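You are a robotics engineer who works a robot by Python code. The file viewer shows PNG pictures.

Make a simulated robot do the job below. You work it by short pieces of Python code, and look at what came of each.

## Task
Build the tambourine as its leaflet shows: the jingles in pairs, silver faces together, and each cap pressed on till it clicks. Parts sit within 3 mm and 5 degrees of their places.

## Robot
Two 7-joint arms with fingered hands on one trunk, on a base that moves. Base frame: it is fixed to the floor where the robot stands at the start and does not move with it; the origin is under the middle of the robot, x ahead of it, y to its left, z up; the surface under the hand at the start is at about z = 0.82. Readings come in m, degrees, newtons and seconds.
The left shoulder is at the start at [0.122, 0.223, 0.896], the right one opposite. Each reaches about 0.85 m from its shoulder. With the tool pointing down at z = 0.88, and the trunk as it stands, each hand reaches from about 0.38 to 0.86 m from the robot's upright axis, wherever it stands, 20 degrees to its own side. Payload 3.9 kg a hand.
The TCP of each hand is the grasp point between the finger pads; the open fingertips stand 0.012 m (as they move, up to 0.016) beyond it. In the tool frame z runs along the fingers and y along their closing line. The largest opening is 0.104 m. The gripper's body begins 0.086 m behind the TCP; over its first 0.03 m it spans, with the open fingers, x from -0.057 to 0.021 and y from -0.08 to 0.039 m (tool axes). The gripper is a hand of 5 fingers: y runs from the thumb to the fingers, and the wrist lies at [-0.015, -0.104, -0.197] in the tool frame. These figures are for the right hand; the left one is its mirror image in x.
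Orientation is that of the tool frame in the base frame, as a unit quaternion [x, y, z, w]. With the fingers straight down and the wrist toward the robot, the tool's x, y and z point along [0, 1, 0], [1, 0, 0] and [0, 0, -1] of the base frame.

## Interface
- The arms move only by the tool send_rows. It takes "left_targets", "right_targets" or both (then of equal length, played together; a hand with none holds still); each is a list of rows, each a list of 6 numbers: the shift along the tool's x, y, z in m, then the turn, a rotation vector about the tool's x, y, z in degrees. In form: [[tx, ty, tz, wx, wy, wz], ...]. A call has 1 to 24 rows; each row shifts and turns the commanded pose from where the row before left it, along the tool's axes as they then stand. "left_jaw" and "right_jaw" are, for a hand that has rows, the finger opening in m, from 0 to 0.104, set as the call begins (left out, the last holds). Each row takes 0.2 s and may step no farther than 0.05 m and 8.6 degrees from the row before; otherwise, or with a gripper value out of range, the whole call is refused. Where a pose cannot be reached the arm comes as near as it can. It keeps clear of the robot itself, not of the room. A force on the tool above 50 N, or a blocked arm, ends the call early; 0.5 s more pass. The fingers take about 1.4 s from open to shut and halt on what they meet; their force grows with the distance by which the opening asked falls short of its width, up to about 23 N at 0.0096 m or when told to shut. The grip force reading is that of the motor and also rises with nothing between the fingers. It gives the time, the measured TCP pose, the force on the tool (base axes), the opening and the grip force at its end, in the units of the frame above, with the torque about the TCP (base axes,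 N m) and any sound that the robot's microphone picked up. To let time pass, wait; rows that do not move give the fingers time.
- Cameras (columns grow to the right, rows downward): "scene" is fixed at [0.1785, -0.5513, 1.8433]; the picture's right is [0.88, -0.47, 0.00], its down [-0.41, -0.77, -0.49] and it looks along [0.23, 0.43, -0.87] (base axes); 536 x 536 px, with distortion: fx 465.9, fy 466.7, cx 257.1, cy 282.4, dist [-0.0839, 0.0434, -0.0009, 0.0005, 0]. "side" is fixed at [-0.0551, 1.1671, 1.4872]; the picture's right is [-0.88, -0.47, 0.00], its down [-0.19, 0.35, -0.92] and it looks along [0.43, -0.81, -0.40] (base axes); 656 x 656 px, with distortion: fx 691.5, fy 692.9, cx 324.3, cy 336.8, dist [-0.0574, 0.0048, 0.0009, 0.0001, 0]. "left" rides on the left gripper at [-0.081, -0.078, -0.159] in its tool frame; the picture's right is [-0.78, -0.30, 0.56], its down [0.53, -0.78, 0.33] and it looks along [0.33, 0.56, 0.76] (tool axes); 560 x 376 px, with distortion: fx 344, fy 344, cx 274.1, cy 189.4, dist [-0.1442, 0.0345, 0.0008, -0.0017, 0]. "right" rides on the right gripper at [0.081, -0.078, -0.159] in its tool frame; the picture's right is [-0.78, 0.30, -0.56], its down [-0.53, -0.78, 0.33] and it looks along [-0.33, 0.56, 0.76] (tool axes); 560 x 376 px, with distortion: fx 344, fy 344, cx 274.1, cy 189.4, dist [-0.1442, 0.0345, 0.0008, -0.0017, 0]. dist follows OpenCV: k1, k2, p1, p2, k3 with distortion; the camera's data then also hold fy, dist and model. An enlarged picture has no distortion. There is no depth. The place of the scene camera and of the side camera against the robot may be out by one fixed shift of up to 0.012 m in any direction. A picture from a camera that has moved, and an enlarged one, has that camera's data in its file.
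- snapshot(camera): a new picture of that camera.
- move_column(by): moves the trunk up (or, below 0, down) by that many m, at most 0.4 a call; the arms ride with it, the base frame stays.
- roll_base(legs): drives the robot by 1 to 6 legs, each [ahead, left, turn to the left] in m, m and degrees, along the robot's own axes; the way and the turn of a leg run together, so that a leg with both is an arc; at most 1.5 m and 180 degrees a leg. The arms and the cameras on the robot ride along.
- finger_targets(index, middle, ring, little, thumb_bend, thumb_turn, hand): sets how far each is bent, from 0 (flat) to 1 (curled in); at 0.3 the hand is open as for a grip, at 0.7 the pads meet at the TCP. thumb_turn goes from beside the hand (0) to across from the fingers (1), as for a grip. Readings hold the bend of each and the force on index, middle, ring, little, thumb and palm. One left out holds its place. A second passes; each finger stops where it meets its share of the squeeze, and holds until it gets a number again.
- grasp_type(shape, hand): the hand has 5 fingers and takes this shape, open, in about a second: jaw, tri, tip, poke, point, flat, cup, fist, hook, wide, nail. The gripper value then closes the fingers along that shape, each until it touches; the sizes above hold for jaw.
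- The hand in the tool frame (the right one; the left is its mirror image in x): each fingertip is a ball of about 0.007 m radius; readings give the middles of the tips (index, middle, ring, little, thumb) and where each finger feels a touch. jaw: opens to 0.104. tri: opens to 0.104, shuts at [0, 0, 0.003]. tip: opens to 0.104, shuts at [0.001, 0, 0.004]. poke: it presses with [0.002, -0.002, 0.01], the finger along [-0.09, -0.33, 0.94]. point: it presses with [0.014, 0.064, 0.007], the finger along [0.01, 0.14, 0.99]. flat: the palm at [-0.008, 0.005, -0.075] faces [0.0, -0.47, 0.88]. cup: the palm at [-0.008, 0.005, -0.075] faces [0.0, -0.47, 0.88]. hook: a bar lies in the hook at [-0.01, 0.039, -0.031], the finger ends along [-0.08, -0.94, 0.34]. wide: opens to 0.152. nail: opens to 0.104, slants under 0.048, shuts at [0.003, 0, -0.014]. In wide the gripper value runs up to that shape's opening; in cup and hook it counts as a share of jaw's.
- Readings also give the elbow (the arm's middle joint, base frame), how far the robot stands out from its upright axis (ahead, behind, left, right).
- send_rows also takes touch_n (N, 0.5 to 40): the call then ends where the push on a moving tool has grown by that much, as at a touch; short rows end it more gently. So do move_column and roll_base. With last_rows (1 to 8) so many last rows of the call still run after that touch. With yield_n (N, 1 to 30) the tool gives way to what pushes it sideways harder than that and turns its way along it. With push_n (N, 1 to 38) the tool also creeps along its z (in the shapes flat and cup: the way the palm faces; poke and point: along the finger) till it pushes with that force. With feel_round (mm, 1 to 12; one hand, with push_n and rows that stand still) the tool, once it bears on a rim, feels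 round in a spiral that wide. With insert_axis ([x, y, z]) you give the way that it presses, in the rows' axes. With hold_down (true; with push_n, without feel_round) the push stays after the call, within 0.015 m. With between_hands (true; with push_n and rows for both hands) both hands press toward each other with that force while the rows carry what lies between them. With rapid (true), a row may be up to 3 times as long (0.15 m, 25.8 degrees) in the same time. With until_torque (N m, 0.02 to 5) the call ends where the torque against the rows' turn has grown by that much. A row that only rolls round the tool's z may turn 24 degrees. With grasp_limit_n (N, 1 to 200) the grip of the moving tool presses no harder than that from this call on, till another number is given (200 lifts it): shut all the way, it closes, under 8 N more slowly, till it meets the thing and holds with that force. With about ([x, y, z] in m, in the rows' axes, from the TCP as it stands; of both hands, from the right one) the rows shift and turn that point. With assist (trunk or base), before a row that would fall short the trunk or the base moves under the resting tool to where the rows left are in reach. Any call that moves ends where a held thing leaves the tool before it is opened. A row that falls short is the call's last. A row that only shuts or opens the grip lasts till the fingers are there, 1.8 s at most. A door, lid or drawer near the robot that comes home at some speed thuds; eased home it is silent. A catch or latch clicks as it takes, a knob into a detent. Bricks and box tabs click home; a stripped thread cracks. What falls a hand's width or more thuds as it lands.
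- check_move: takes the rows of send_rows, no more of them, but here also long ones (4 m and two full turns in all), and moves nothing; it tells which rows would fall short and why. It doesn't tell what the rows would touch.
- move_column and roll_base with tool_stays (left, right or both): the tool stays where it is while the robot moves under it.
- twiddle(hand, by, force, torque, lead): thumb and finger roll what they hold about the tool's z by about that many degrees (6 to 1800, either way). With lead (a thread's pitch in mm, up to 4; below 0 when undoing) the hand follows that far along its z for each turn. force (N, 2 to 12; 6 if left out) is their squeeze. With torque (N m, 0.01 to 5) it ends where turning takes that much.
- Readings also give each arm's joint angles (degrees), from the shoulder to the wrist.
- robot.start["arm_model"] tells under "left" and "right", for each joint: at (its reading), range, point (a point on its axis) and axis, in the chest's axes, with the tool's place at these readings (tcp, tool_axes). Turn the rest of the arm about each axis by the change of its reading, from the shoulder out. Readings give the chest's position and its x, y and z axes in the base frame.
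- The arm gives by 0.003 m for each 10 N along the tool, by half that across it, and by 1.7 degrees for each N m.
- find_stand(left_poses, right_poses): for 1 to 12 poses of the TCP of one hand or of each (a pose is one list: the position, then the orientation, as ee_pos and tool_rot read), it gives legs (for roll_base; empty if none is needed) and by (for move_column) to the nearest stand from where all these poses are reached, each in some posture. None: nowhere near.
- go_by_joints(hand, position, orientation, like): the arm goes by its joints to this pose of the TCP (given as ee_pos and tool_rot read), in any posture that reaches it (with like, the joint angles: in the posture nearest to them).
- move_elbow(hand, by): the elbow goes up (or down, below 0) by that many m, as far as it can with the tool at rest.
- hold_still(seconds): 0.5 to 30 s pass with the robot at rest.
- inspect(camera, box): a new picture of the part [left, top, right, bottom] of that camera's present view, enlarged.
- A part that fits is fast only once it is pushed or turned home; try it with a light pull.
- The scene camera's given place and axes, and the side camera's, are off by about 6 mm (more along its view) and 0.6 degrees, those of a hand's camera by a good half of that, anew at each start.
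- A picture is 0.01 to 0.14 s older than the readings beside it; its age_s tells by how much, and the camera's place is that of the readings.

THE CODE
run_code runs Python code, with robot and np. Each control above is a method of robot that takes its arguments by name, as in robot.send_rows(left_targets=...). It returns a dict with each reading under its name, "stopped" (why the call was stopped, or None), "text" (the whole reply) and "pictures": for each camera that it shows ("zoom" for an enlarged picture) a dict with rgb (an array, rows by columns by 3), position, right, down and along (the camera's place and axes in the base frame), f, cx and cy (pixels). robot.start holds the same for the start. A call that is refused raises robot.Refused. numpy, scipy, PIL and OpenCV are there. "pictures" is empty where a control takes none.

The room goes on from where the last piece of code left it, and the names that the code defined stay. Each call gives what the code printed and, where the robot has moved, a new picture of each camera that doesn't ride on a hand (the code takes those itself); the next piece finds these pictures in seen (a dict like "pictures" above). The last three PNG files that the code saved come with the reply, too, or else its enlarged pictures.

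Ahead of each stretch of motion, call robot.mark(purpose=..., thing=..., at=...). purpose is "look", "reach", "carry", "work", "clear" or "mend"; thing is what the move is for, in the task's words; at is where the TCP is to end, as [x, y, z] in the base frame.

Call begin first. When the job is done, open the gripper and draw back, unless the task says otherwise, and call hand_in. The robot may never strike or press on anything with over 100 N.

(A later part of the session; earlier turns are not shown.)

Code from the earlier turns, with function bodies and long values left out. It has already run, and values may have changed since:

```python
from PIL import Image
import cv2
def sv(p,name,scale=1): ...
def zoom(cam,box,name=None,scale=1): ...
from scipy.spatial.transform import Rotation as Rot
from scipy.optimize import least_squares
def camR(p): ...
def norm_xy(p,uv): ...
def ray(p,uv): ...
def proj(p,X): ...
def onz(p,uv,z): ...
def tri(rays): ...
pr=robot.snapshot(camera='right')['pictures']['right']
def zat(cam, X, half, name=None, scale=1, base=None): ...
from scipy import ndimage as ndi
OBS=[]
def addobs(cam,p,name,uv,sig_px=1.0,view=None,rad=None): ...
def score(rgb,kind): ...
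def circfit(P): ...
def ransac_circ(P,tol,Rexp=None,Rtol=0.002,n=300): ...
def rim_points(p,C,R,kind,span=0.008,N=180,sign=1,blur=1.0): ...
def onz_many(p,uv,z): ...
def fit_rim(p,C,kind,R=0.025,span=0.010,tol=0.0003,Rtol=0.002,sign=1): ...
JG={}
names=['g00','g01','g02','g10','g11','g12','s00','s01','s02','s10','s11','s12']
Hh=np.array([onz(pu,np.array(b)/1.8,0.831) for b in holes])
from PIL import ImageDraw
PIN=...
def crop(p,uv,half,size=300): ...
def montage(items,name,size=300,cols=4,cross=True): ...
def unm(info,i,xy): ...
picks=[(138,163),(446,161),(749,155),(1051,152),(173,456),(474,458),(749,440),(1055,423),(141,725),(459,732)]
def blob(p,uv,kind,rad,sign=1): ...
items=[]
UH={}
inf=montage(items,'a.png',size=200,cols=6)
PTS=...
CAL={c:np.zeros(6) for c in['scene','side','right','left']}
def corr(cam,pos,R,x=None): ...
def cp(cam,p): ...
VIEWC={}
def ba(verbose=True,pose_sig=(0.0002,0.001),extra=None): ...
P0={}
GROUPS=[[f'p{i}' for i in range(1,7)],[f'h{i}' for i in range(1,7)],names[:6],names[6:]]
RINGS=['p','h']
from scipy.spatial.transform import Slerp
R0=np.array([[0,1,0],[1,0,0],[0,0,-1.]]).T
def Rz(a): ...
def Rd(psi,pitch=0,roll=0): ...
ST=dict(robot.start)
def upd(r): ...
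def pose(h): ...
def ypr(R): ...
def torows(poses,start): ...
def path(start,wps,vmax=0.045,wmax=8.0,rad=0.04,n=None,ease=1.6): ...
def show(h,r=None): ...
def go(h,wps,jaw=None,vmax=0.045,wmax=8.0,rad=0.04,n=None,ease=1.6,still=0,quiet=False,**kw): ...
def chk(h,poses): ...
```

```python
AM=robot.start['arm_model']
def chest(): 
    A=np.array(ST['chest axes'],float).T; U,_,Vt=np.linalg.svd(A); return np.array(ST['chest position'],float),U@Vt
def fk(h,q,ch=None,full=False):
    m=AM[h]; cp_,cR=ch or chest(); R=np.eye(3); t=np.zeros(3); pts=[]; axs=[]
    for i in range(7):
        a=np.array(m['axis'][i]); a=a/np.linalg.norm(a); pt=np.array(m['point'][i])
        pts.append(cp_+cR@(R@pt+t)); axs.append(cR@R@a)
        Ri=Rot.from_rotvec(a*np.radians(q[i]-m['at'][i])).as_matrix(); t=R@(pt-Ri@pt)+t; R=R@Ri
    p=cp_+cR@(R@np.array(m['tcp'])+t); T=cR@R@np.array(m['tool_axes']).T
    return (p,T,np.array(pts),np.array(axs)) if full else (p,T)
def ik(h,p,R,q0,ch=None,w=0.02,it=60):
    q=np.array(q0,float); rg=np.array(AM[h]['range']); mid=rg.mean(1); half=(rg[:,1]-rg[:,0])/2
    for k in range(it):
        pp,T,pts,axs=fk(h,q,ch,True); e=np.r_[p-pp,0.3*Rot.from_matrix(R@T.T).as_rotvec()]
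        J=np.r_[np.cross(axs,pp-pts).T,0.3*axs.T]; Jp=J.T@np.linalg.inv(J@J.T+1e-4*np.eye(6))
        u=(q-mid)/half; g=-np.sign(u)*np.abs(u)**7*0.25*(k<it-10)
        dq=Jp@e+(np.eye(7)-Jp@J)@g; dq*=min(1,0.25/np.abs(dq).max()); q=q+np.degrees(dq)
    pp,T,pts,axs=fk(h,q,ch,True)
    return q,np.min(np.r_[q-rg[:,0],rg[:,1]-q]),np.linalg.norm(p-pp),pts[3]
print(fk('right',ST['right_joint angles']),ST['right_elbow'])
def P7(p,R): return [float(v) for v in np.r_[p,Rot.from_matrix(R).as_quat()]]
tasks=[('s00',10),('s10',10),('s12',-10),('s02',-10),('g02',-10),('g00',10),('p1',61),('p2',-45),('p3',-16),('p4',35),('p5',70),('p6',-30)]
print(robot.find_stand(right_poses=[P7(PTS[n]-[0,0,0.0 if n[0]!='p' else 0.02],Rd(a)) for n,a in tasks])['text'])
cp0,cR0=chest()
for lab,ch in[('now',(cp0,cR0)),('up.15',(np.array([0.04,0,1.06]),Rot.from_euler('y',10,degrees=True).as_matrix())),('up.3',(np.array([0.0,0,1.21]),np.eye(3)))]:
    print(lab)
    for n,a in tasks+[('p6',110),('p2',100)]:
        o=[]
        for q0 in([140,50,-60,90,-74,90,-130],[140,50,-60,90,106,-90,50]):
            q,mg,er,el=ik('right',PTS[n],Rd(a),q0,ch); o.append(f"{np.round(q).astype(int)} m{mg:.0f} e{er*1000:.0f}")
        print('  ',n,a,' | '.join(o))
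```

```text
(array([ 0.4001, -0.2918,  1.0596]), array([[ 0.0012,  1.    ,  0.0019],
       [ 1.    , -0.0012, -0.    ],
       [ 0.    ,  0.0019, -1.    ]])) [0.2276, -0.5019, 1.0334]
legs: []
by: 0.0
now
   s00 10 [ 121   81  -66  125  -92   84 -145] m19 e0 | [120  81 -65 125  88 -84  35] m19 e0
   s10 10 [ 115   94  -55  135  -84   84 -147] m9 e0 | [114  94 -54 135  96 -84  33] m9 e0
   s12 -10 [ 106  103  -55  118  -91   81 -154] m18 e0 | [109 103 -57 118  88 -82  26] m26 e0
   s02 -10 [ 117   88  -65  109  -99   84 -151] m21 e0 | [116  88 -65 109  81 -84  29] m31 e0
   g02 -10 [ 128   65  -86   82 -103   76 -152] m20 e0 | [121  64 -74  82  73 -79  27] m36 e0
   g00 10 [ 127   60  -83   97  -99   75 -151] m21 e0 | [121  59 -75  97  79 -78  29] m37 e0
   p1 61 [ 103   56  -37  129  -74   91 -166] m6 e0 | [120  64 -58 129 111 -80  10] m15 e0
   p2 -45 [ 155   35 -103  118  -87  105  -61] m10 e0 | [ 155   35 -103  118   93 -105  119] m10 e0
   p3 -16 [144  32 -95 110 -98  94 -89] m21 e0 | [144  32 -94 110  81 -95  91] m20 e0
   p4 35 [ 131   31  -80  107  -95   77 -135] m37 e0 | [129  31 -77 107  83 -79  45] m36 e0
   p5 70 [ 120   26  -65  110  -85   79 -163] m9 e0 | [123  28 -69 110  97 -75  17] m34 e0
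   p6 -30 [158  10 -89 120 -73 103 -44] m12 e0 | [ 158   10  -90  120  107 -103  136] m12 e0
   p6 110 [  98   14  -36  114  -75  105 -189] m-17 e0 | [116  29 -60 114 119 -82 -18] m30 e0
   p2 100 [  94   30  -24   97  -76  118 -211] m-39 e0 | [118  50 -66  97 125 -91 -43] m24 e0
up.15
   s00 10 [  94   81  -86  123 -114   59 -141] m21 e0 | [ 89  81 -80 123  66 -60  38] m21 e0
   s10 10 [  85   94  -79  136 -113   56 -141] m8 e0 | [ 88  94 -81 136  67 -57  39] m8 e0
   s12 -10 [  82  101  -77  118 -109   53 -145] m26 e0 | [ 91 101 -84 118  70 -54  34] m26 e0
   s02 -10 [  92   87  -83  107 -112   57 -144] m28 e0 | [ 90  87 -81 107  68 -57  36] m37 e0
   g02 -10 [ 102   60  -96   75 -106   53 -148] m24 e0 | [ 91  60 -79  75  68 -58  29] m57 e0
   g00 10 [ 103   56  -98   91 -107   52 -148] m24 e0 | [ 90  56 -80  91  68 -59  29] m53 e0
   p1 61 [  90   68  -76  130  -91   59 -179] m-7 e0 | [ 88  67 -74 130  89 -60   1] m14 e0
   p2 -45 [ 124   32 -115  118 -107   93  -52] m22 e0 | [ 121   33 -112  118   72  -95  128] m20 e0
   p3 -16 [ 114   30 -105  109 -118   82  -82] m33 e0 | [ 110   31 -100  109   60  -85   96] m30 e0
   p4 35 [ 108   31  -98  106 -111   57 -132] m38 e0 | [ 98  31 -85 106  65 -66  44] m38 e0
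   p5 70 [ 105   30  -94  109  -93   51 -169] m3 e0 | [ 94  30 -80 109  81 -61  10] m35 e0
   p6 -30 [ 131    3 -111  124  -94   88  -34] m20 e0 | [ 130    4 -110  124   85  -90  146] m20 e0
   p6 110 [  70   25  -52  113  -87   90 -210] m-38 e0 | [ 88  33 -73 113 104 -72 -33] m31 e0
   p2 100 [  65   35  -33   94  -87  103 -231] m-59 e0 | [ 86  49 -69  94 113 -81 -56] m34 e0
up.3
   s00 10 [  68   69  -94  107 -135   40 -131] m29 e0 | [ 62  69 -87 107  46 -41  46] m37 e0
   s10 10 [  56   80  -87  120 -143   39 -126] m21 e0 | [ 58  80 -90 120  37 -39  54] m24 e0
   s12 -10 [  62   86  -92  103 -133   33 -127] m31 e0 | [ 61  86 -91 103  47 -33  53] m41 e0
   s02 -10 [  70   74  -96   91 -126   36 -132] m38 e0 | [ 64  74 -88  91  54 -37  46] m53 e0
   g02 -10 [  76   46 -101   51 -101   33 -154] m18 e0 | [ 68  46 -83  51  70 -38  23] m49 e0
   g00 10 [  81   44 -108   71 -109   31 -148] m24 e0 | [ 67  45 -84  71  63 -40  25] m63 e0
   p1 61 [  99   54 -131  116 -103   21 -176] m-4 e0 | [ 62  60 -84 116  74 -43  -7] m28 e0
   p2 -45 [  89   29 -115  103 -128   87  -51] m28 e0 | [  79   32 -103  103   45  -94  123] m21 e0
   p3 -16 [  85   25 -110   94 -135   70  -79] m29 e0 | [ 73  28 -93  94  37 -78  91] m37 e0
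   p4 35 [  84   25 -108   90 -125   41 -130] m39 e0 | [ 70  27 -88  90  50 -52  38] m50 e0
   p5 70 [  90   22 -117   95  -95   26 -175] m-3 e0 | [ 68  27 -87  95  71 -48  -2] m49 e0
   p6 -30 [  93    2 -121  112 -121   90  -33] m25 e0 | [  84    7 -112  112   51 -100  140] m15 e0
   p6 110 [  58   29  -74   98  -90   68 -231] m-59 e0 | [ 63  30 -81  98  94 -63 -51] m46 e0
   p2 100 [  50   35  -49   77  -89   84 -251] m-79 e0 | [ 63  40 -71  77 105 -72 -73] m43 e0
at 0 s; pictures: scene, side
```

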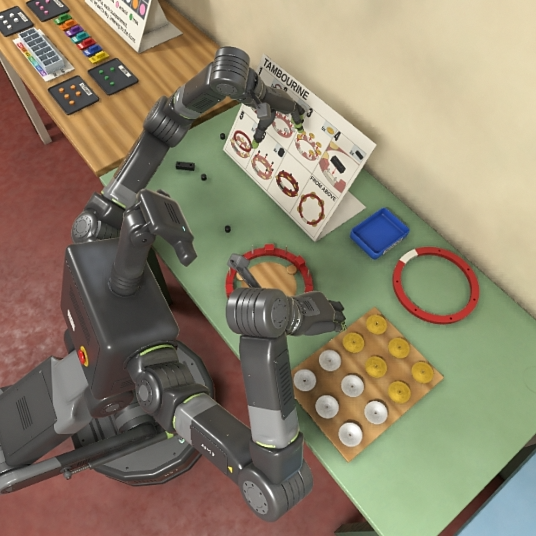

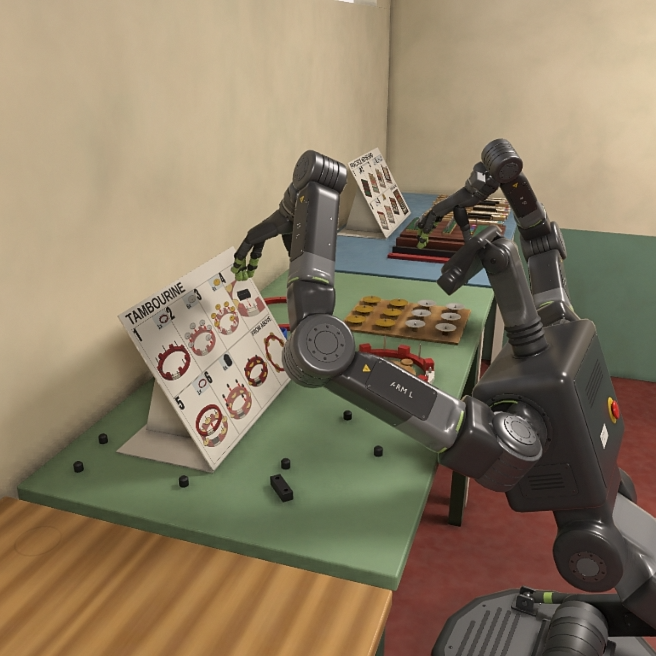

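```python
def mark(purpose,thing,at): robot.mark(purpose=purpose,thing=thing,at=[float(v) for v in at])
mark('reach','jingle',PTS['s00'])
r=upd(robot.move_column(by=0.22,tool_stays='right')); print(r['text'])
r=upd(robot.grasp_type(shape='tri',hand='right')); print(r['right_fingertips'],r['right_bend'],r['right_gripper_width'])
```

```text
clock: 3.9
left_ee_pos: [0.5897, 0.1353, 1.3012]
left_tool_rot: [0.707, 0.708, -0.001, -0.001]
left_ft_force: [-1.0, -0.8, -0.2]
left_ft_torque: [0.01, 0.01, 0.01]
left_gripper_width: 0.1037
left_grasp_force: 0.0
left_shape: jaw
left_bend: [0.3, 0.3, 0.3, 0.3, 0.3, 0.97]
left_finger forces: [0.0, 0.0, 0.0, 0.0, 0.0, 0.0]
left_fingertips: [[-0.0059, 0.0574, 0.0029], [0.0112, 0.0582, 0.0042], [0.0287, 0.0602, -0.0002], [0.0434, 0.0564, -0.0192], [0.0, -0.0594, 0.0015]]
left_joint angles: [111.1, 11.3, -43.1, 55.0, 47.6, -110.3, 27.9]
left_elbow: [0.3312, 0.2736, 1.2687]
right_ee_pos: [0.404, -0.2953, 1.057]
right_tool_rot: [0.707, 0.707, 0.0, -0.002]
right_ft_force: [-0.9, 0.3, 1.2]
right_ft_torque: [0.02, -0.03, -0.02]
right_gripper_width: 0.1037
right_grasp_force: 0.0
right_shape: jaw
right_bend: [0.3, 0.3, 0.3, 0.3, 0.3, 0.97]
right_finger forces: [0.1, 0.0, 0.1, 0.0, 0.0, 0.0]
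right_fingertips: [[0.0057, 0.0585, 0.0035], [-0.0107, 0.0598, 0.0044], [-0.0289, 0.0592, -0.0001], [-0.0427, 0.0572, -0.0184], [0.0001, -0.0593, 0.0018]]
right_joint angles: [123.2, 76.6, -100.7, 130.2, -102.6, 77.9, -125.0]
right_elbow: [0.1102, -0.5405, 1.2017]
trunk travel left (down, up): [-0.27, 0.121]
robot x, y, heading: [0.0023, 0.0025, -0.1]
stands out: [0.666, 0.383, 0.351, 0.607]
chest position: [-0.0132, -0.0026, 1.1548]
chest axes: [[0.9984, 0.0001, -0.0559], [0.0, 1.0, 0.0012], [0.0559, -0.0012, 0.9984]]
[[0.0079, 0.0577, 0.0034], [-0.0084, 0.0591, 0.0042], [-0.0254, -0.0076, -0.0519], [-0.0374, -0.0092, -0.0561], [0.0001, -0.0593, 0.0018]] [0.31, 0.3, 0.93, 0.92, 0.3, 0.97] 0.1022
at 5 s; pictures: scene, side
```

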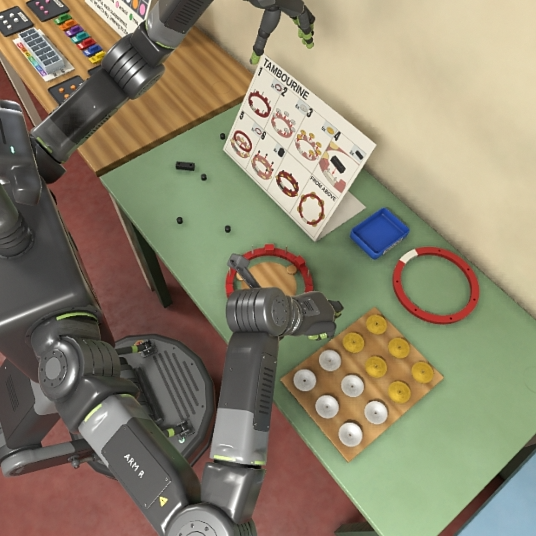

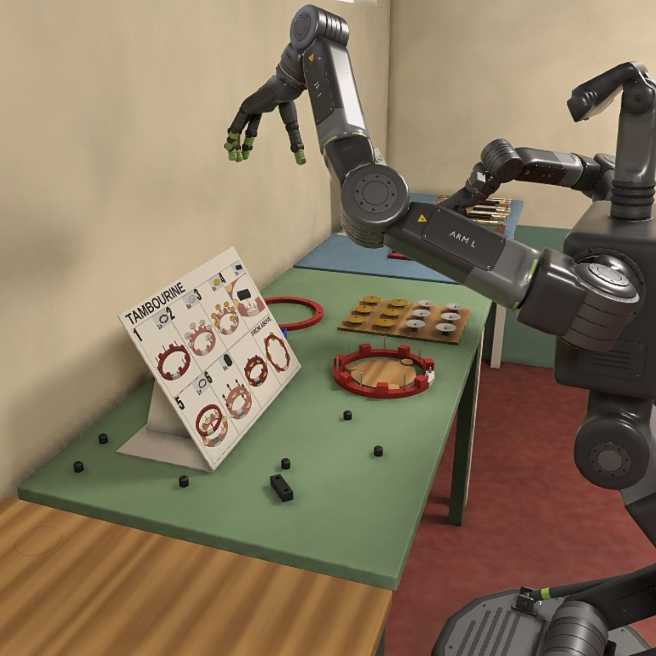

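```python
def campic(cam):
    return robot.start['pictures'][cam] if cam in('scene','side') else robot.snapshot(camera=cam)['pictures'][cam]
def inview(p,X,m=8):
    c=(np.array(X)-p['position'])@camR(p)
    if c[2]<0.02 or np.hypot(c[0],c[1])/c[2]>1.3: return False
    u,v=proj(p,X)[0]; H,W=p['rgb'].shape[:2]; return m<u<W-m and m<v<H-m
def zx(cam,X,size,base):
    # zoom on X so that 'size' m fit in half the picture's height
    b=cp(cam,base); d=np.linalg.norm(np.array(X)-b['position']); H=base['rgb'].shape[0]
    half=max(H/12,size/d*base['f']*1.15); return zat(cam,X,min(half,H/2),base=b)
def find_tip(p,uv0,rpx,search):
    a=p['rgb'].astype(float); mx=a.max(2); mn=a.min(2)
    s=np.clip(mn/np.maximum(mx,1)-0.72,0,0.15)*np.clip(mn/110,0,1)
    k=int(np.ceil(rpx*2))+1; yy,xx=np.mgrid[-k:k+1,-k:k+1]; rr=np.hypot(xx,yy); d1=(rr<rpx)*1.; d2=((rr>rpx*1.25)&(rr<rpx*1.9))*1.
    f=cv2.filter2D(s,-1,d1/d1.sum()-d2/d2.sum()); Y,Xx=np.mgrid[:s.shape[0],:s.shape[1]]
    f[(Xx-uv0[0])**2+(Y-uv0[1])**2>search**2]=-1; j,i=np.unravel_index(f.argmax(),f.shape)
    m=(Xx-i)**2+(Y-j)**2<(rpx*1.25)**2; b=(s>0.05)&m
    if b.sum()<4: return np.array([i,j],float),0.
    pts=np.c_[Xx[b],Y[b]].astype(np.float32); hull=cv2.convexHull(pts); M=cv2.moments(hull)
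    if M['m00']<1: return np.array([i,j],float),0.
    return np.array([M['m10'],M['m01']])/M['m00'],f[j,i]/0.15
NV=[1]
def observe(cam,nms,search=0.004,add=True,name='a.png',size=200,cols=6):
    base=campic(cam); b=cp(cam,base); view=f'{cam}{NV[0]}'; NV[0]+=1; items=[]; out={}
    for nm in nms:
        X=PTS[nm]
        if not inview(b,X): continue
        if nm[0] in 'sg':
            p=zx(cam,X,0.03,base); f=fit_rim(cp(cam,p),X,'silver' if nm[0]=='s' else 'gold',span=search+0.002,tol=0.0002 if nm[0]=='s' else 0.0004,Rtol=0.0012)
            if f is None or f['n']<110: continue
            uv=f['cuv']; rad=f['r']/(cp(cam,p)['position'][2]-X[2]); q=f['n']; hw=0.03
        else:
            p=zx(cam,X,0.008,base); pc=cp(cam,p); d=(X-pc['position'])@camR(pc)[:,2]; k=p['f']/d; rad=None; hw=0.004
            if nm[0] in 'pd': 
                uv,q=find_tip(p,proj(pc,X)[0],(0.00075 if nm[0]=='p' else 0.001)*k,search*k)
                if q<0.3: continue
            else: uv,q=blob(p,proj(pc,X)[0],'dark',(search+0.004)*k); hw=0.006
        pc=cp(cam,p); k=p['f']/((X-pc['position'])@camR(pc)[:,2]); e=onz(pc,uv,X[2])-X
        out[nm]=(e[:2]*1000).round(2); items.append((f'{nm} {q:.2f}',p,uv,hw*k))
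        if add: addobs(cam,p,nm,uv,1.0 if cam in('scene','side') else max(1.0,0.00005*k),view=view,rad=rad)
    if items and name: globals()['inf']=montage(items,name,size,cols)
    print(view,' '.join(f'{k}:{v}' for k,v in out.items())); return view,out
def drop(view,*nms): OBS[:]=[o for o in OBS if not(o['view']==view and (o['name'] in nms or not nms))]
pins=[f'p{i}' for i in range(1,7)]
observe('right',pins+names[6:],name='a.png')
b=campic('side'); items=[]
PTS['d1']=np.array([0.4706-0.0075,-0.0753,0.8445])+0.1*np.array([np.cos(np.radians(199.5)),np.sin(np.radians(199.5)),0])
PTS['d2']=np.array([0.4706-0.0075,-0.0753,0.8445])+0.1*np.array([np.cos(np.radians(179.5)),np.sin(np.radians(179.5)),0])
for nm in pins+['d1','d2']:
    p=zx('side',PTS[nm],0.01,b); items.append(('side '+nm,p,proj(cp('side',p),PTS[nm])[0],25))
inf2=montage(items,'b.png')
for nm,psi in[('s00',10),('s00',-30),('s10',10),('s12',-10),('s12',-35),('g02',-10),('g00',10),('p1',61),('p1',45),('p2',-68),('p2',-45),('p3',-16),('p4',35),('p5',70),('p5',60),('p6',-42),('p6',-20)]:
    print(nm,psi,chk('right',[(PTS[nm]+[0,0,0.06],Rd(psi)),(PTS[nm]-[0,0,0.025*(nm[0]=='p')],Rd(psi))]).split('\n')[0][:130])
```

```text
right1 p1:[-0.15 -0.11] p2:[-0.06 -0.11] p3:[-0.03  0.05] s00:[ 0.08 -0.1 ] s01:[ 0.06 -0.21] s10:[-0.02 -0.07]
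s00 10 every row is in reach
s00 -30 every row is in reach
s10 10 every row is in reach
s12 -10 every row is in reach
s12 -35 every row is in reach
g02 -10 every row is in reach
g00 10 every row is in reach
p1 61 right hand would fall short: row 1, 2 (row 1: joint 7 at its end (1 is at the shoulder); short by 0.022 m and 8.0 degrees; another
p1 45 every row is in reach
p2 -68 every row is in reach
p2 -45 every row is in reach
p3 -16 every row is in reach
p4 35 every row is in reach
p5 70 right hand would fall short: row 1, 2 (row 1: joint 7 at its end (1 is at the shoulder); short by 0.022 m and 4.0 degrees; another
p5 60 every row is in reach
p6 -42 every row is in reach
p6 -20 every row is in reach
at 5 s; pictures: scene, side, a.png, b.png
```

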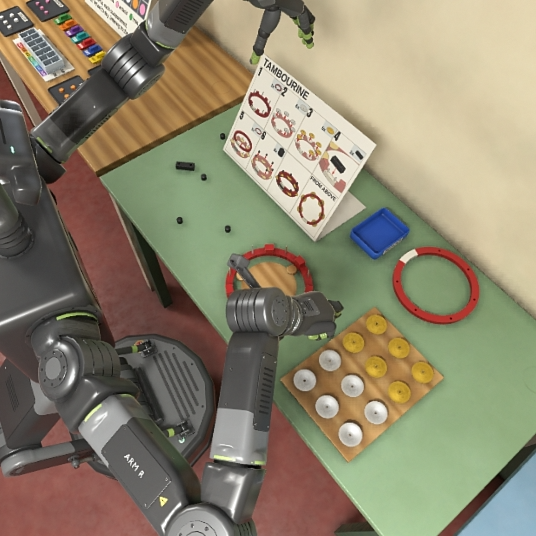

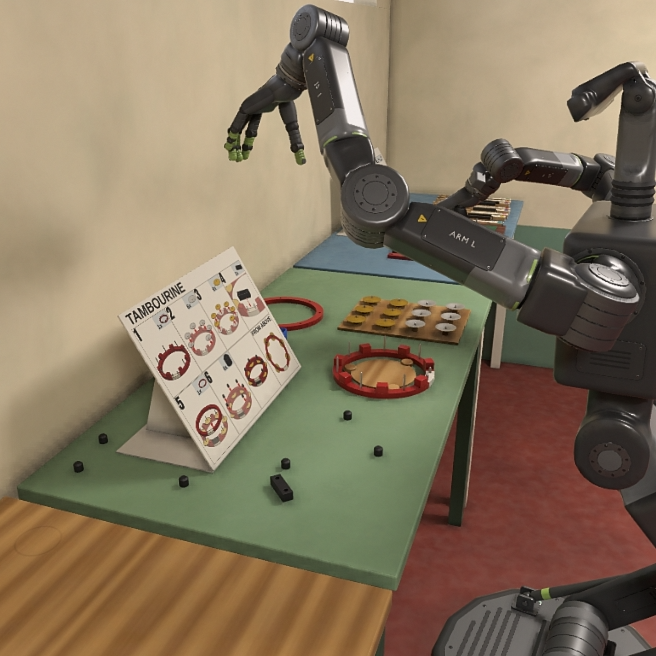

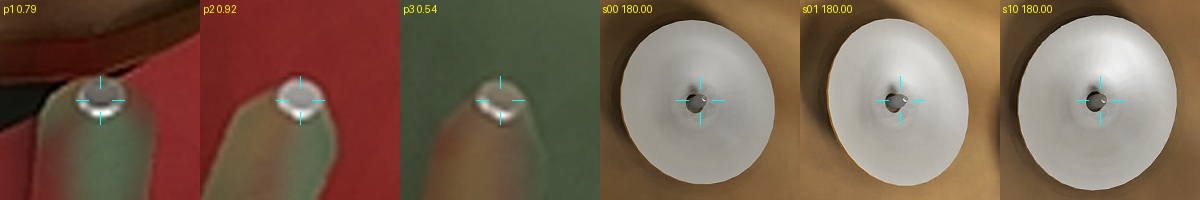

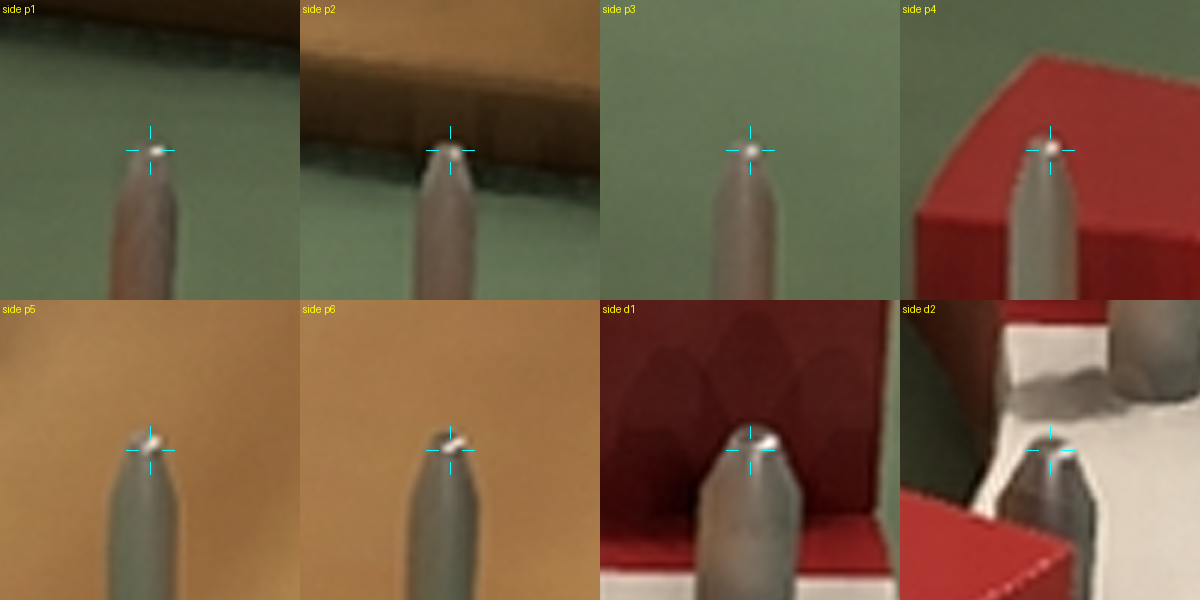

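```python
for i,xy in [(2,(748,149)),(3,(1046,146)),(4,(146,442)),(5,(447,441)),(6,(752,437)),(7,(1049,446))]:
    addobs('side',inf2[i][1],inf2[i][0].split()[1],unm(inf2,i,xy),1.0,view='side0')
GROUPS.append(['d1','d2'])
ba()
mark('reach','silver jingle',PTS['s00'])
go('right',[(PTS['s00']+[-0.01,0.007,0.07],Rd(-40,-12))],jaw=0.062)
print(ST['right_fingertips'],ST['right_joint angles'])
sv(campic('right'),'b.png',2)
observe('right',pins+names,search=0.005)
```

```text
scene [-4.   4.1 -9.6] [-0.17  0.   -0.11] +- [3.5 3.4 4.3] rms mm 0.08
side [ 4.2 -3.9 -0.7] [ 0.04 -0.09  0.06] +- [4.9 3.1 6.1] rms mm 0.22
right [-2.4 -2.8  1.7] [-0.07  0.04 -0.01] +- [2.7 2.7 2.6] rms mm 0.06
left [ 0. -0.  0.] [0. 0. 0.] +- [3. 3. 3.] rms mm None
R 0.024930808890462803 cost 8.44124797887196 64
 out side0 g12 [-0.4  1. ]
[7.3] right [ 0.4764 -0.3117  0.9204] ypr [-40.17 -12.12  -0.06] F [1.4, 0.0, -0.6] w 0.0616 g 0.0 ff [0.1, 0.0, 0.0, 0.0, 0.1, 0.0] stop None 
   rows 7 err mm [0.99 1.1  3.71]
[[0.0086, 0.0383, 0.0044], [-0.0089, 0.0378, 0.0039], [-0.0254, -0.007, -0.0555], [-0.0354, -0.0083, -0.0624], [-0.0001, -0.0385, 0.0027]] [102.5, 57.1, -113.1, 123.9, -141.1, 91.9, -67.7]
right2 g00:[ 3.66 -5.73] g01:[ 3.75 -6.82] g02:[ 3.86 -7.02] g10:[ 2.44 -5.66] g11:[ 2.69 -6.67] s00:[ 1.67 -5.36] s01:[ 1.89 -6.11] s02:[ 2.07 -7.07]
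at 7 s; pictures: scene, side, b.png, a.png
```

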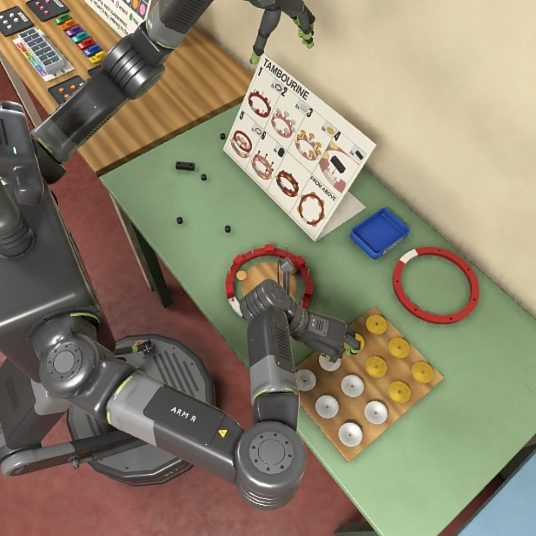

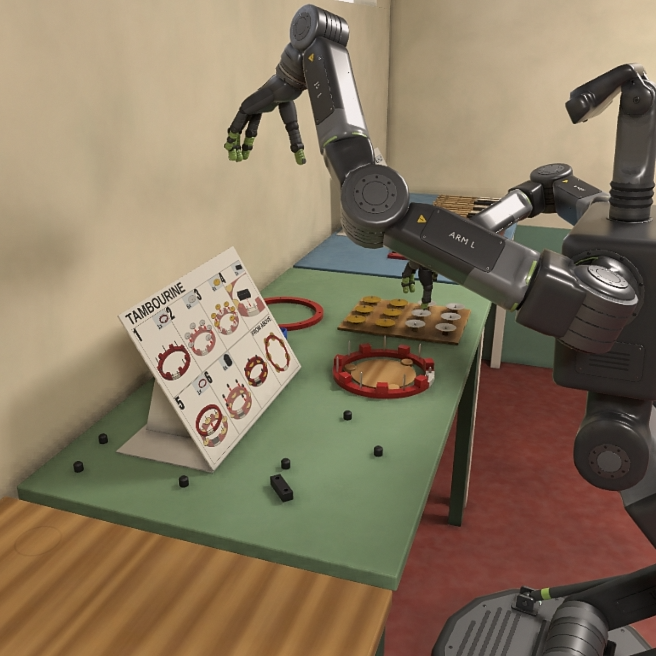

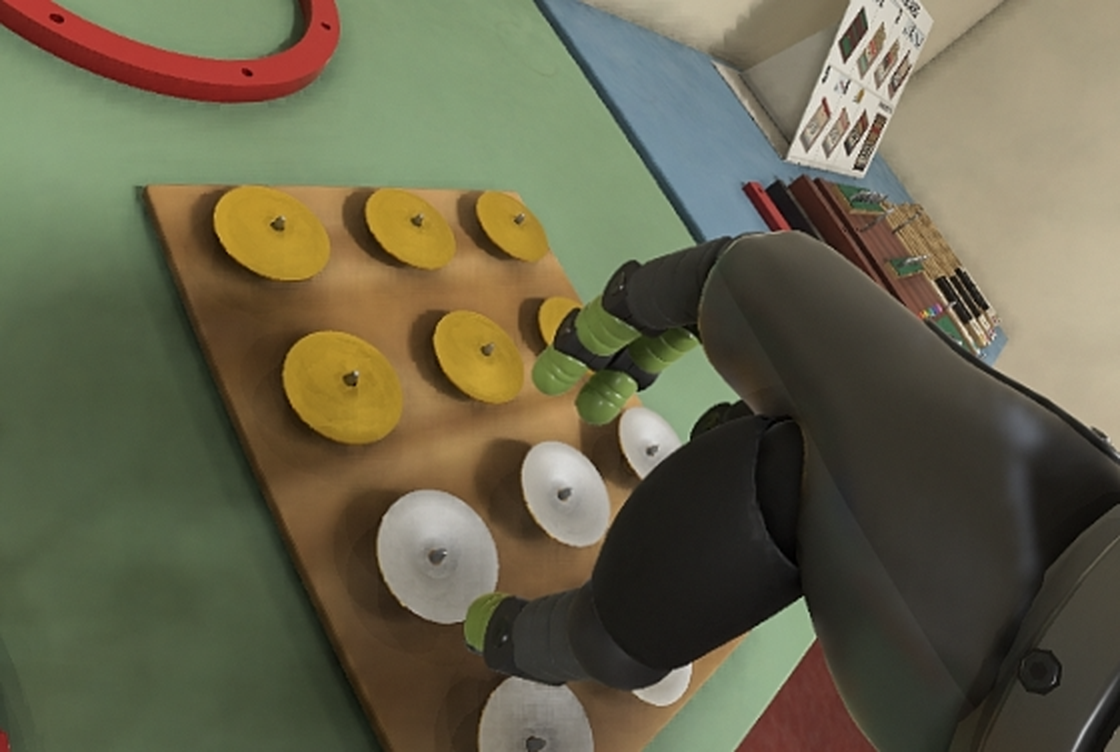

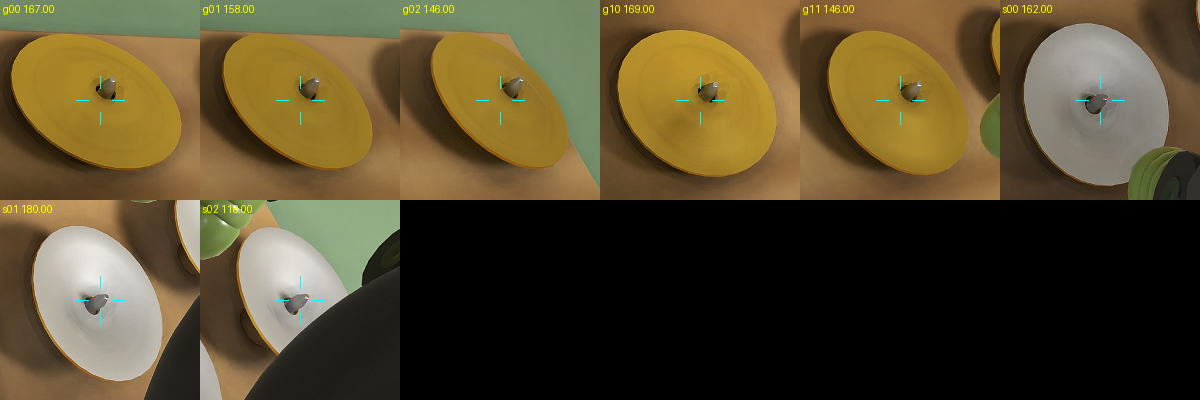

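```python
st=(np.array([0.404,-0.2953,1.057]),Rot.from_quat([0.707,0.707,0,-0.002]).as_matrix())
pp=path(st,[(np.array([0.4754,-0.3128,0.9167]),Rd(-40,-12))]); rows=torows(pp,st)
for f in(0,0.5,1):
    p,R=st
    for r_ in rows:
        w=np.radians(r_[3:]); p=p+R@Rot.from_rotvec(w*f).as_matrix()@r_[:3]; R=R@Rot.from_rotvec(w).as_matrix()
    print(f,(p-pp[-1][0])*1000)
observe('right',['h1','h2','h3','h4'],search=0.008,name='a.png')
observe('scene',['p1','p2','d1','d2'],name='b.png')
ba(2)
```

```text
0 [0. 0. 0.]
0.5 [ 1.1691 -4.9815  1.3214]
1 [  2.0134 -10.0143   2.6936]
right3 h1:[-8.88  3.06] h2:[ 5.02 -5.17] h3:[-1.34  9.7 ]
scene4 p2:[-0.17 -0.05] d2:[-0.38 -0.07]
scene [-6.4  5.9 -9.6] [-0.24  0.08 -0.09] +- [2.5 2.8 2.9] rms mm 0.1
side [ 9.8 -7.4  6.5] [ 0.05 -0.09  0.09] +- [4.7 2.7 5.4] rms mm 0.27
right [0.5 0.7 0.5] [-0.18  0.05  0.06] +- [1.2 1.6 2. ] rms mm 1.23
left [0. 0. 0.] [-0.  0. -0.] +- [3. 3. 3.] rms mm None
R 0.024821979218771866 cost 230.80843259467878 77
d1 [ 0.3659 -0.1139  0.8482] [1.3 1.6 2.7]
d2 [ 0.3598 -0.0785  0.8482] [1.3 1.3 2.7]
g00 [ 0.6294 -0.2986  0.8426] [1.1 1.3 2.7]
g01 [ 0.6416 -0.3723  0.8426] [1.2 1.3 2.7]
g02 [ 0.6535 -0.4456  0.8426] [1.2 1.4 2.7]
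g10 [ 0.5557 -0.3108  0.8426] [1.  1.2 2.7]
g11 [ 0.5679 -0.3843  0.8426] [1.  1.2 2.7]
g12 [ 0.5799 -0.4573  0.8426] [1.2 1.4 2.7]
h1 [ 0.7476 -0.2245  0.8343] [1.4 1.5 2.8]
h2 [ 0.7402 -0.3106  0.8345] [1.3 1.4 2.8]
h3 [ 0.8028 -0.37    0.8344] [1.5 1.6 2.8]
h4 [ 0.8883 -0.3581  0.8344] [1.7 1.7 2.8]
h5 [ 0.9324 -0.2839  0.8344] [1.9 1.9 2.8]
h6 [ 0.9018 -0.2031  0.8344] [1.8 1.8 2.8]
p1 [ 0.4106 -0.1667  0.8721] [1.1 1.1 2.6]
p2 [ 0.4967 -0.1719  0.8721] [1.1 1.1 2.6]
p3 [ 0.5545 -0.1078  0.8721] [1.2 1.3 2.6]
p4 [ 0.5404 -0.0226  0.8721] [1.3 1.4 2.6]
p5 [0.465  0.0195 0.8721] [1.4 1.5 2.6]
p6 [ 0.3851 -0.0133  0.8721] [1.4 1.4 2.6]
s00 [ 0.4817 -0.3231  0.85  ] [0.9 1.  2.6]
s01 [ 0.4939 -0.3966  0.85  ] [0.9 1.1 2.6]
s02 [ 0.5061 -0.47    0.85  ] [1.  1.2 2.6]
s10 [ 0.4082 -0.3353  0.85  ] [0.9 1.  2.6]
s11 [ 0.4203 -0.4089  0.85  ] [1.  1.1 2.6]
s12 [ 0.4325 -0.4823  0.85  ] [1.  1.2 2.6]
 out right3 h1 [ 0.2 -5.3]
 out right3 h2 [-6.9  0.6]
 out right3 h3 [4.8 0.2]
at 7 s; pictures: a.png, b.png
```

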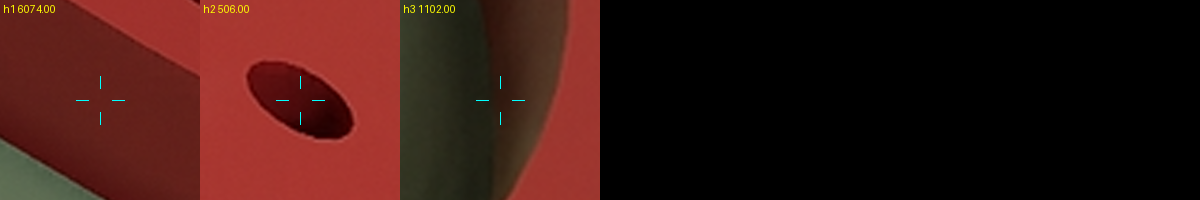

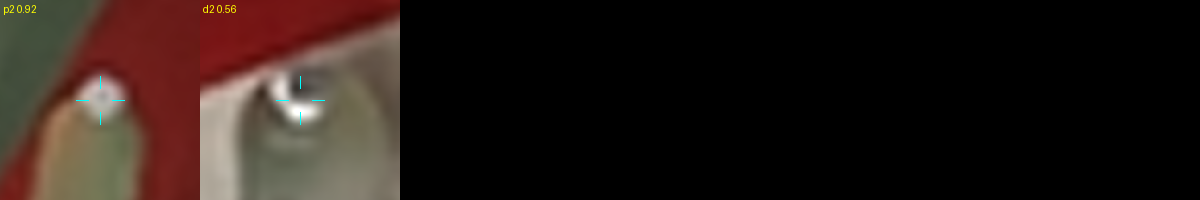

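```python
drop('right3','h1','h3'); drop('scene4','d2')
for o in OBS:
    if o['view']=='right3': o['view']='right2'
ba(2); print({k:np.r_[v[:3]*1000,np.degrees(v[3:])].round(2) for k,v in VIEWC.items()})
observe('right',['h1','h2','h3','s00','s01','g10'],search=0.002,add=False)
print(ST['right_ee_pos'],campic('right')['position'], ST['chest position'])
```

```text
scene [-7.   7.2 -9.4] [-0.18  0.07 -0.11] +- [2.4 2.8 2.8] rms mm 0.08
side [10.4 -7.1  6.9] [ 0.06 -0.08  0.08] +- [4.6 2.7 5.3] rms mm 0.26
right [-0.3  1.4 -0.4] [-0.1   0.08 -0.  ] +- [1.2 1.6 2. ] rms mm 0.07
left [ 0.  0. -0.] [ 0.  0. -0.] +- [3. 3. 3.] rms mm None
R 0.02478816539585772 cost 14.392670785748109 74
d1 [ 0.3649 -0.1129  0.8489] [ 6.3 18.4  9.6]
d2 [ 0.3589 -0.0775  0.8489] [ 6.2 17.9  9.6]
g00 [ 0.6283 -0.2982  0.843 ] [1.  1.2 2.7]
g01 [ 0.6406 -0.3718  0.843 ] [1.  1.2 2.7]
g02 [ 0.6525 -0.4451  0.843 ] [1.  1.3 2.7]
g10 [ 0.5547 -0.3104  0.843 ] [0.9 1.1 2.7]
g11 [ 0.5669 -0.3839  0.843 ] [0.9 1.1 2.7]
g12 [ 0.5789 -0.4569  0.843 ] [1.  1.3 2.7]
h1 [ 0.7461 -0.2243  0.8359] [1.2 1.4 2.7]
h2 [ 0.7386 -0.3102  0.8359] [1.2 1.3 2.7]
h3 [ 0.801  -0.3696  0.8358] [1.3 1.4 2.7]
h4 [ 0.8864 -0.3578  0.8359] [1.6 1.6 2.7]
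h5 [ 0.9305 -0.2837  0.8359] [1.7 1.7 2.7]
h6 [ 0.9    -0.203   0.8359] [1.7 1.7 2.7]
p1 [ 0.4096 -0.1664  0.8724] [1.  1.1 2.6]
p2 [ 0.4958 -0.1716  0.8724] [1.  1.1 2.6]
p3 [ 0.5536 -0.1075  0.8724] [1.1 1.3 2.6]
p4 [ 0.5395 -0.0223  0.8724] [1.3 1.4 2.6]
p5 [0.4641 0.0197 0.8724] [1.4 1.5 2.6]
p6 [ 0.3842 -0.013   0.8724] [1.4 1.4 2.6]
s00 [ 0.4808 -0.3227  0.8504] [0.8 1.  2.6]
s01 [ 0.493  -0.3962  0.8504] [0.7 1.  2.6]
s02 [ 0.5052 -0.4697  0.8504] [0.8 1.  2.6]
s10 [ 0.4073 -0.3349  0.8504] [0.8 1.  2.6]
s11 [ 0.4194 -0.4086  0.8504] [0.8 1.  2.6]
s12 [ 0.4316 -0.4819  0.8504] [0.8 1.  2.6]
 out side0 g12 [-0.4  0.9]
{'right0': array([ 0.05, -0.01, -0.06,  0.03,  0.01, -0.  ]), 'right1': array([ 0.01, -0.06,  0.02,  0.02,  0.01,  0.02]), 'right2': array([-0.06,  0.08,  0.05, -0.06, -0.02, -0.02]), 'right3': array([ 0.22,  0.02,  0.1 , -0.23,  0.39,  0.77])}
right5 h1:[ 0.95 -0.07] h2:[ 1.03 -0.32] h3:[ 1.42 -0.48] s00:[ 0.31 -0.29] s01:[ 0.37 -0.39] g10:[ 0.4 -0.5]
[0.4764, -0.3117, 0.9204] [ 0.4442 -0.179   1.0582] [-0.0115, -0.0013, 1.1538]
at 7 s; pictures: a.png
```

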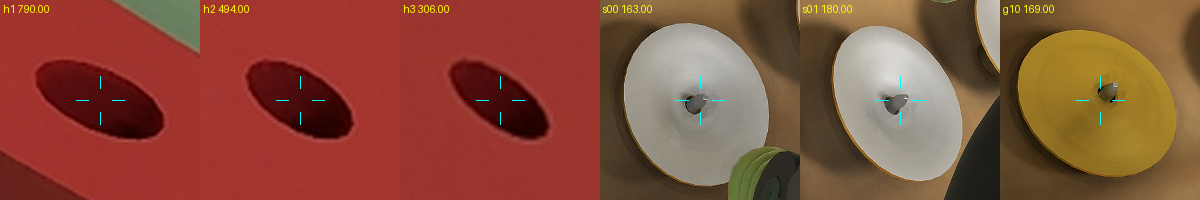

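```python
def tipsW(h):
    p,R=pose(h); return p+np.array(ST[h+'_fingertips'])@R.T
def overlay(cam,X,size,balls=(),pts=(),lines=(),name='a.png',scale=1.5,base=None):
    p=zx(cam,X,size,base or campic(cam)); pc=cp(cam,p)
    im=Image.fromarray(p['rgb']).resize((int(p['rgb'].shape[1]*scale),int(p['rgb'].shape[0]*scale)),Image.LANCZOS); d=ImageDraw.Draw(im)
    T=lambda X:[tuple(v) for v in (proj(pc,X)+0.5)*scale-0.5]
    for c,r_ in balls:
        v=c-pc['position']; v/=np.linalg.norm(v); a=np.cross(v,[0.3,0.2,1]); a/=np.linalg.norm(a); b=np.cross(v,a); t=np.linspace(0,2*np.pi,60)[:,None]
        d.line(T(c+r_*(a*np.cos(t)+b*np.sin(t))),fill=(255,0,255))
    for c in pts:
        u,v=T(c)[0]; d.line([u-6,v,u+6,v],fill=(0,255,255)); d.line([u,v-6,u,v+6],fill=(0,255,255))
    for l in lines: d.line(T(np.array(l)),fill=(0,255,255))
    if name: im.save(name)
    return p,im
T=tipsW('right')[[0,1,4]]
overlay('side',T.mean(0),0.06,balls=[(t,0.007) for t in T],name='a.png')
overlay('right',T.mean(0),0.045,balls=[(t,0.007) for t in T],name='b.png',scale=2)
T=tipsW('left')
overlay('side',T[[1,4]].mean(0),0.08,balls=[(t,0.007) for t in T],name='c.png');
```

```text
at 7 s; pictures: a.png, b.png, c.png
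```

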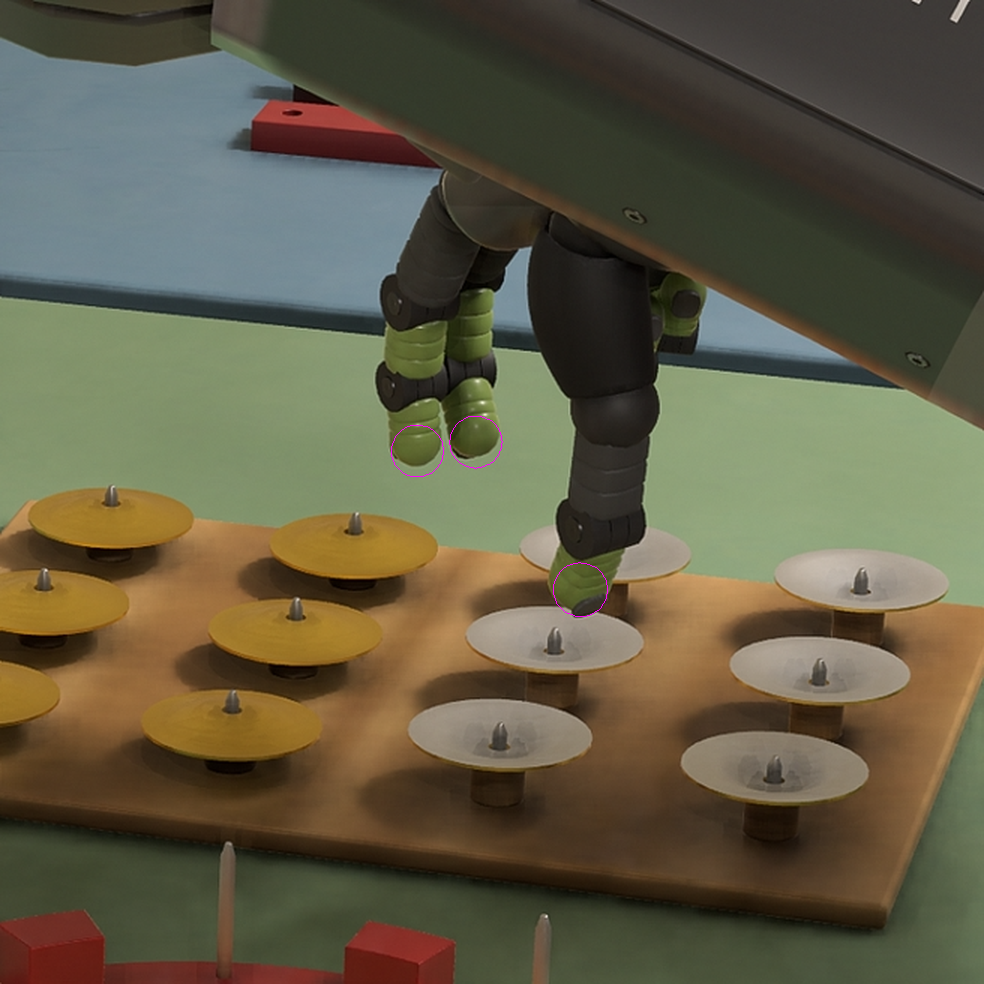

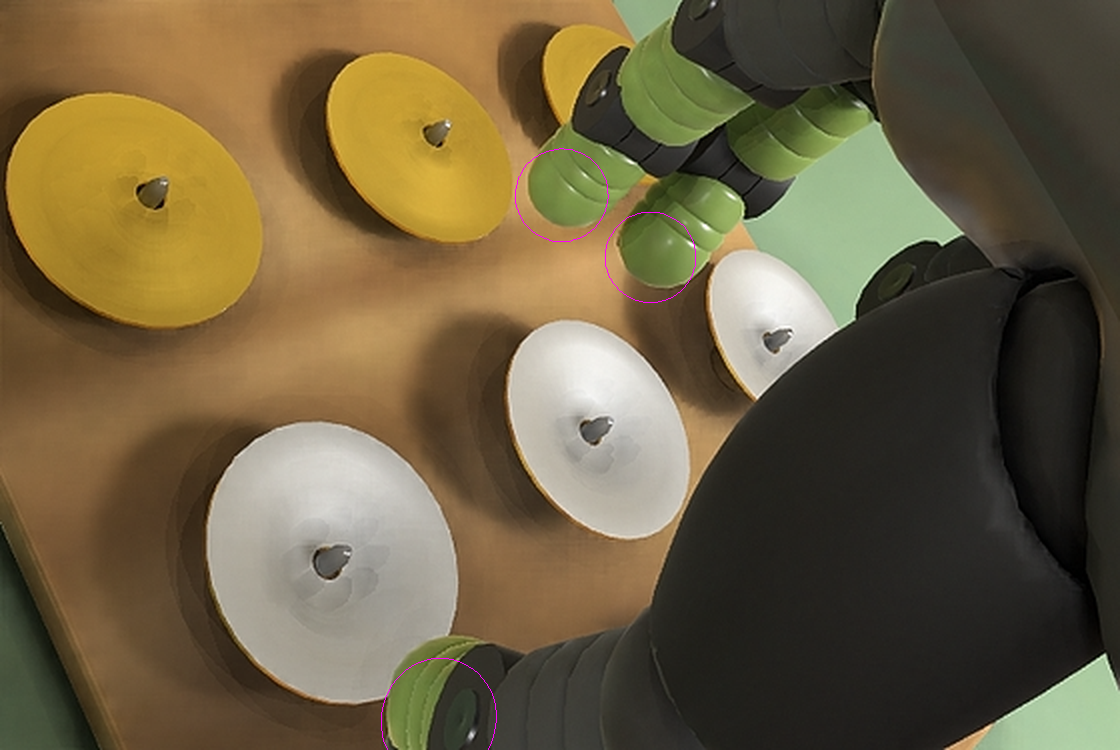

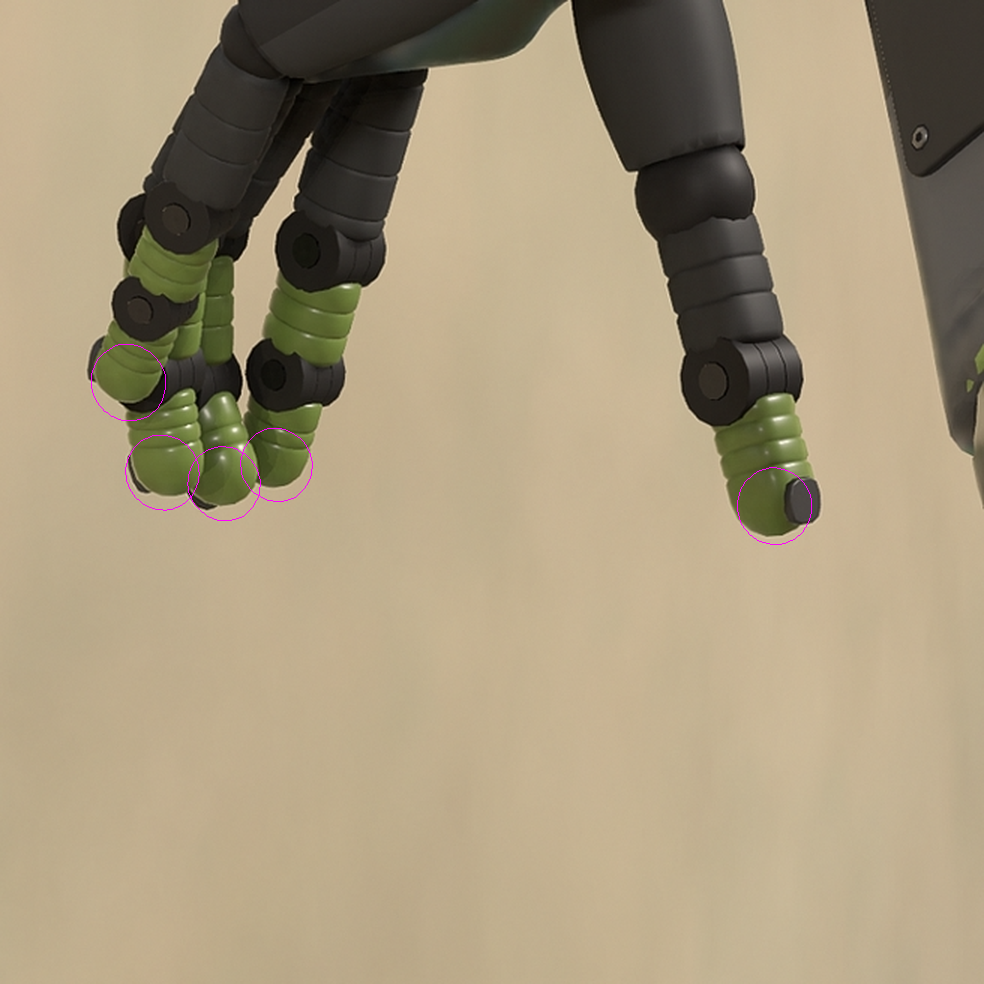

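```python
ZP=lambda g:[(g('s00')[2]-0.8487)/0.0007]
ba(extra=ZP); print(PTS['s00'],PTS['p2'],PTS['g00'])
def jgrasp(nm,psi):
    R=Rd(psi); return PTS[nm]-R[:,1]*0.0006+[0,0,0.0027],R
g,R=jgrasp('s00',-40)
mark('reach','silver jingle',g)
go('right',[(g+[0,0,0.025],R),(g,R)],vmax=0.025,wmax=5)
T=tipsW('right')[[0,1,4]]
observe('right',['s00','s01','g00','g10','g11','g01','h1','h2'],search=0.002,name='a.png')
overlay('right',T.mean(0),0.045,balls=[(t,0.007) for t in T],name='b.png',scale=2)
overlay('side',T.mean(0),0.05,balls=[(t,0.007) for t in T],name='c.png');
```

```text
scene [-7.2  8.1 -9. ] [-0.18  0.07 -0.11] +- [2.4 2.3 2.7] rms mm 0.08
side [10.6 -5.7  6.6] [ 0.06 -0.08  0.08] +- [4.6 1.6 5.3] rms mm 0.26
right [-0.9  2.2  0.5] [-0.1   0.08 -0.01] +- [0.7 1.  1.3] rms mm 0.07
left [-0. -0. -0.] [ 0. -0. -0.] +- [3. 3. 3.] rms mm None
R 0.02480613727026412 cost 14.579603677238175 74
 out side0 g12 [-0.4  0.8]
[ 0.4807 -0.323   0.8488] [ 0.4956 -0.1719  0.8709] [ 0.6283 -0.2985  0.8414]
[8.8] right [ 0.4793 -0.3237  0.8499] ypr [-39.95  -0.01  -0.26] F [-0.2, -0.7, -0.6] w 0.0616 g 0.1 ff [0.1, 0.1, 0.1, 0.0, 0.0, 0.0] stop None 
   rows 6 err mm [-0.91 -1.04 -1.61]
right6 s00:[1.49 0.73] g00:[ 0.05 -0.02] g10:[0.45 0.14] g11:[0.44 0.82] g01:[-0.06  0.59]
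at 9 s; pictures: scene, side, a.png, b.png, c.png
```

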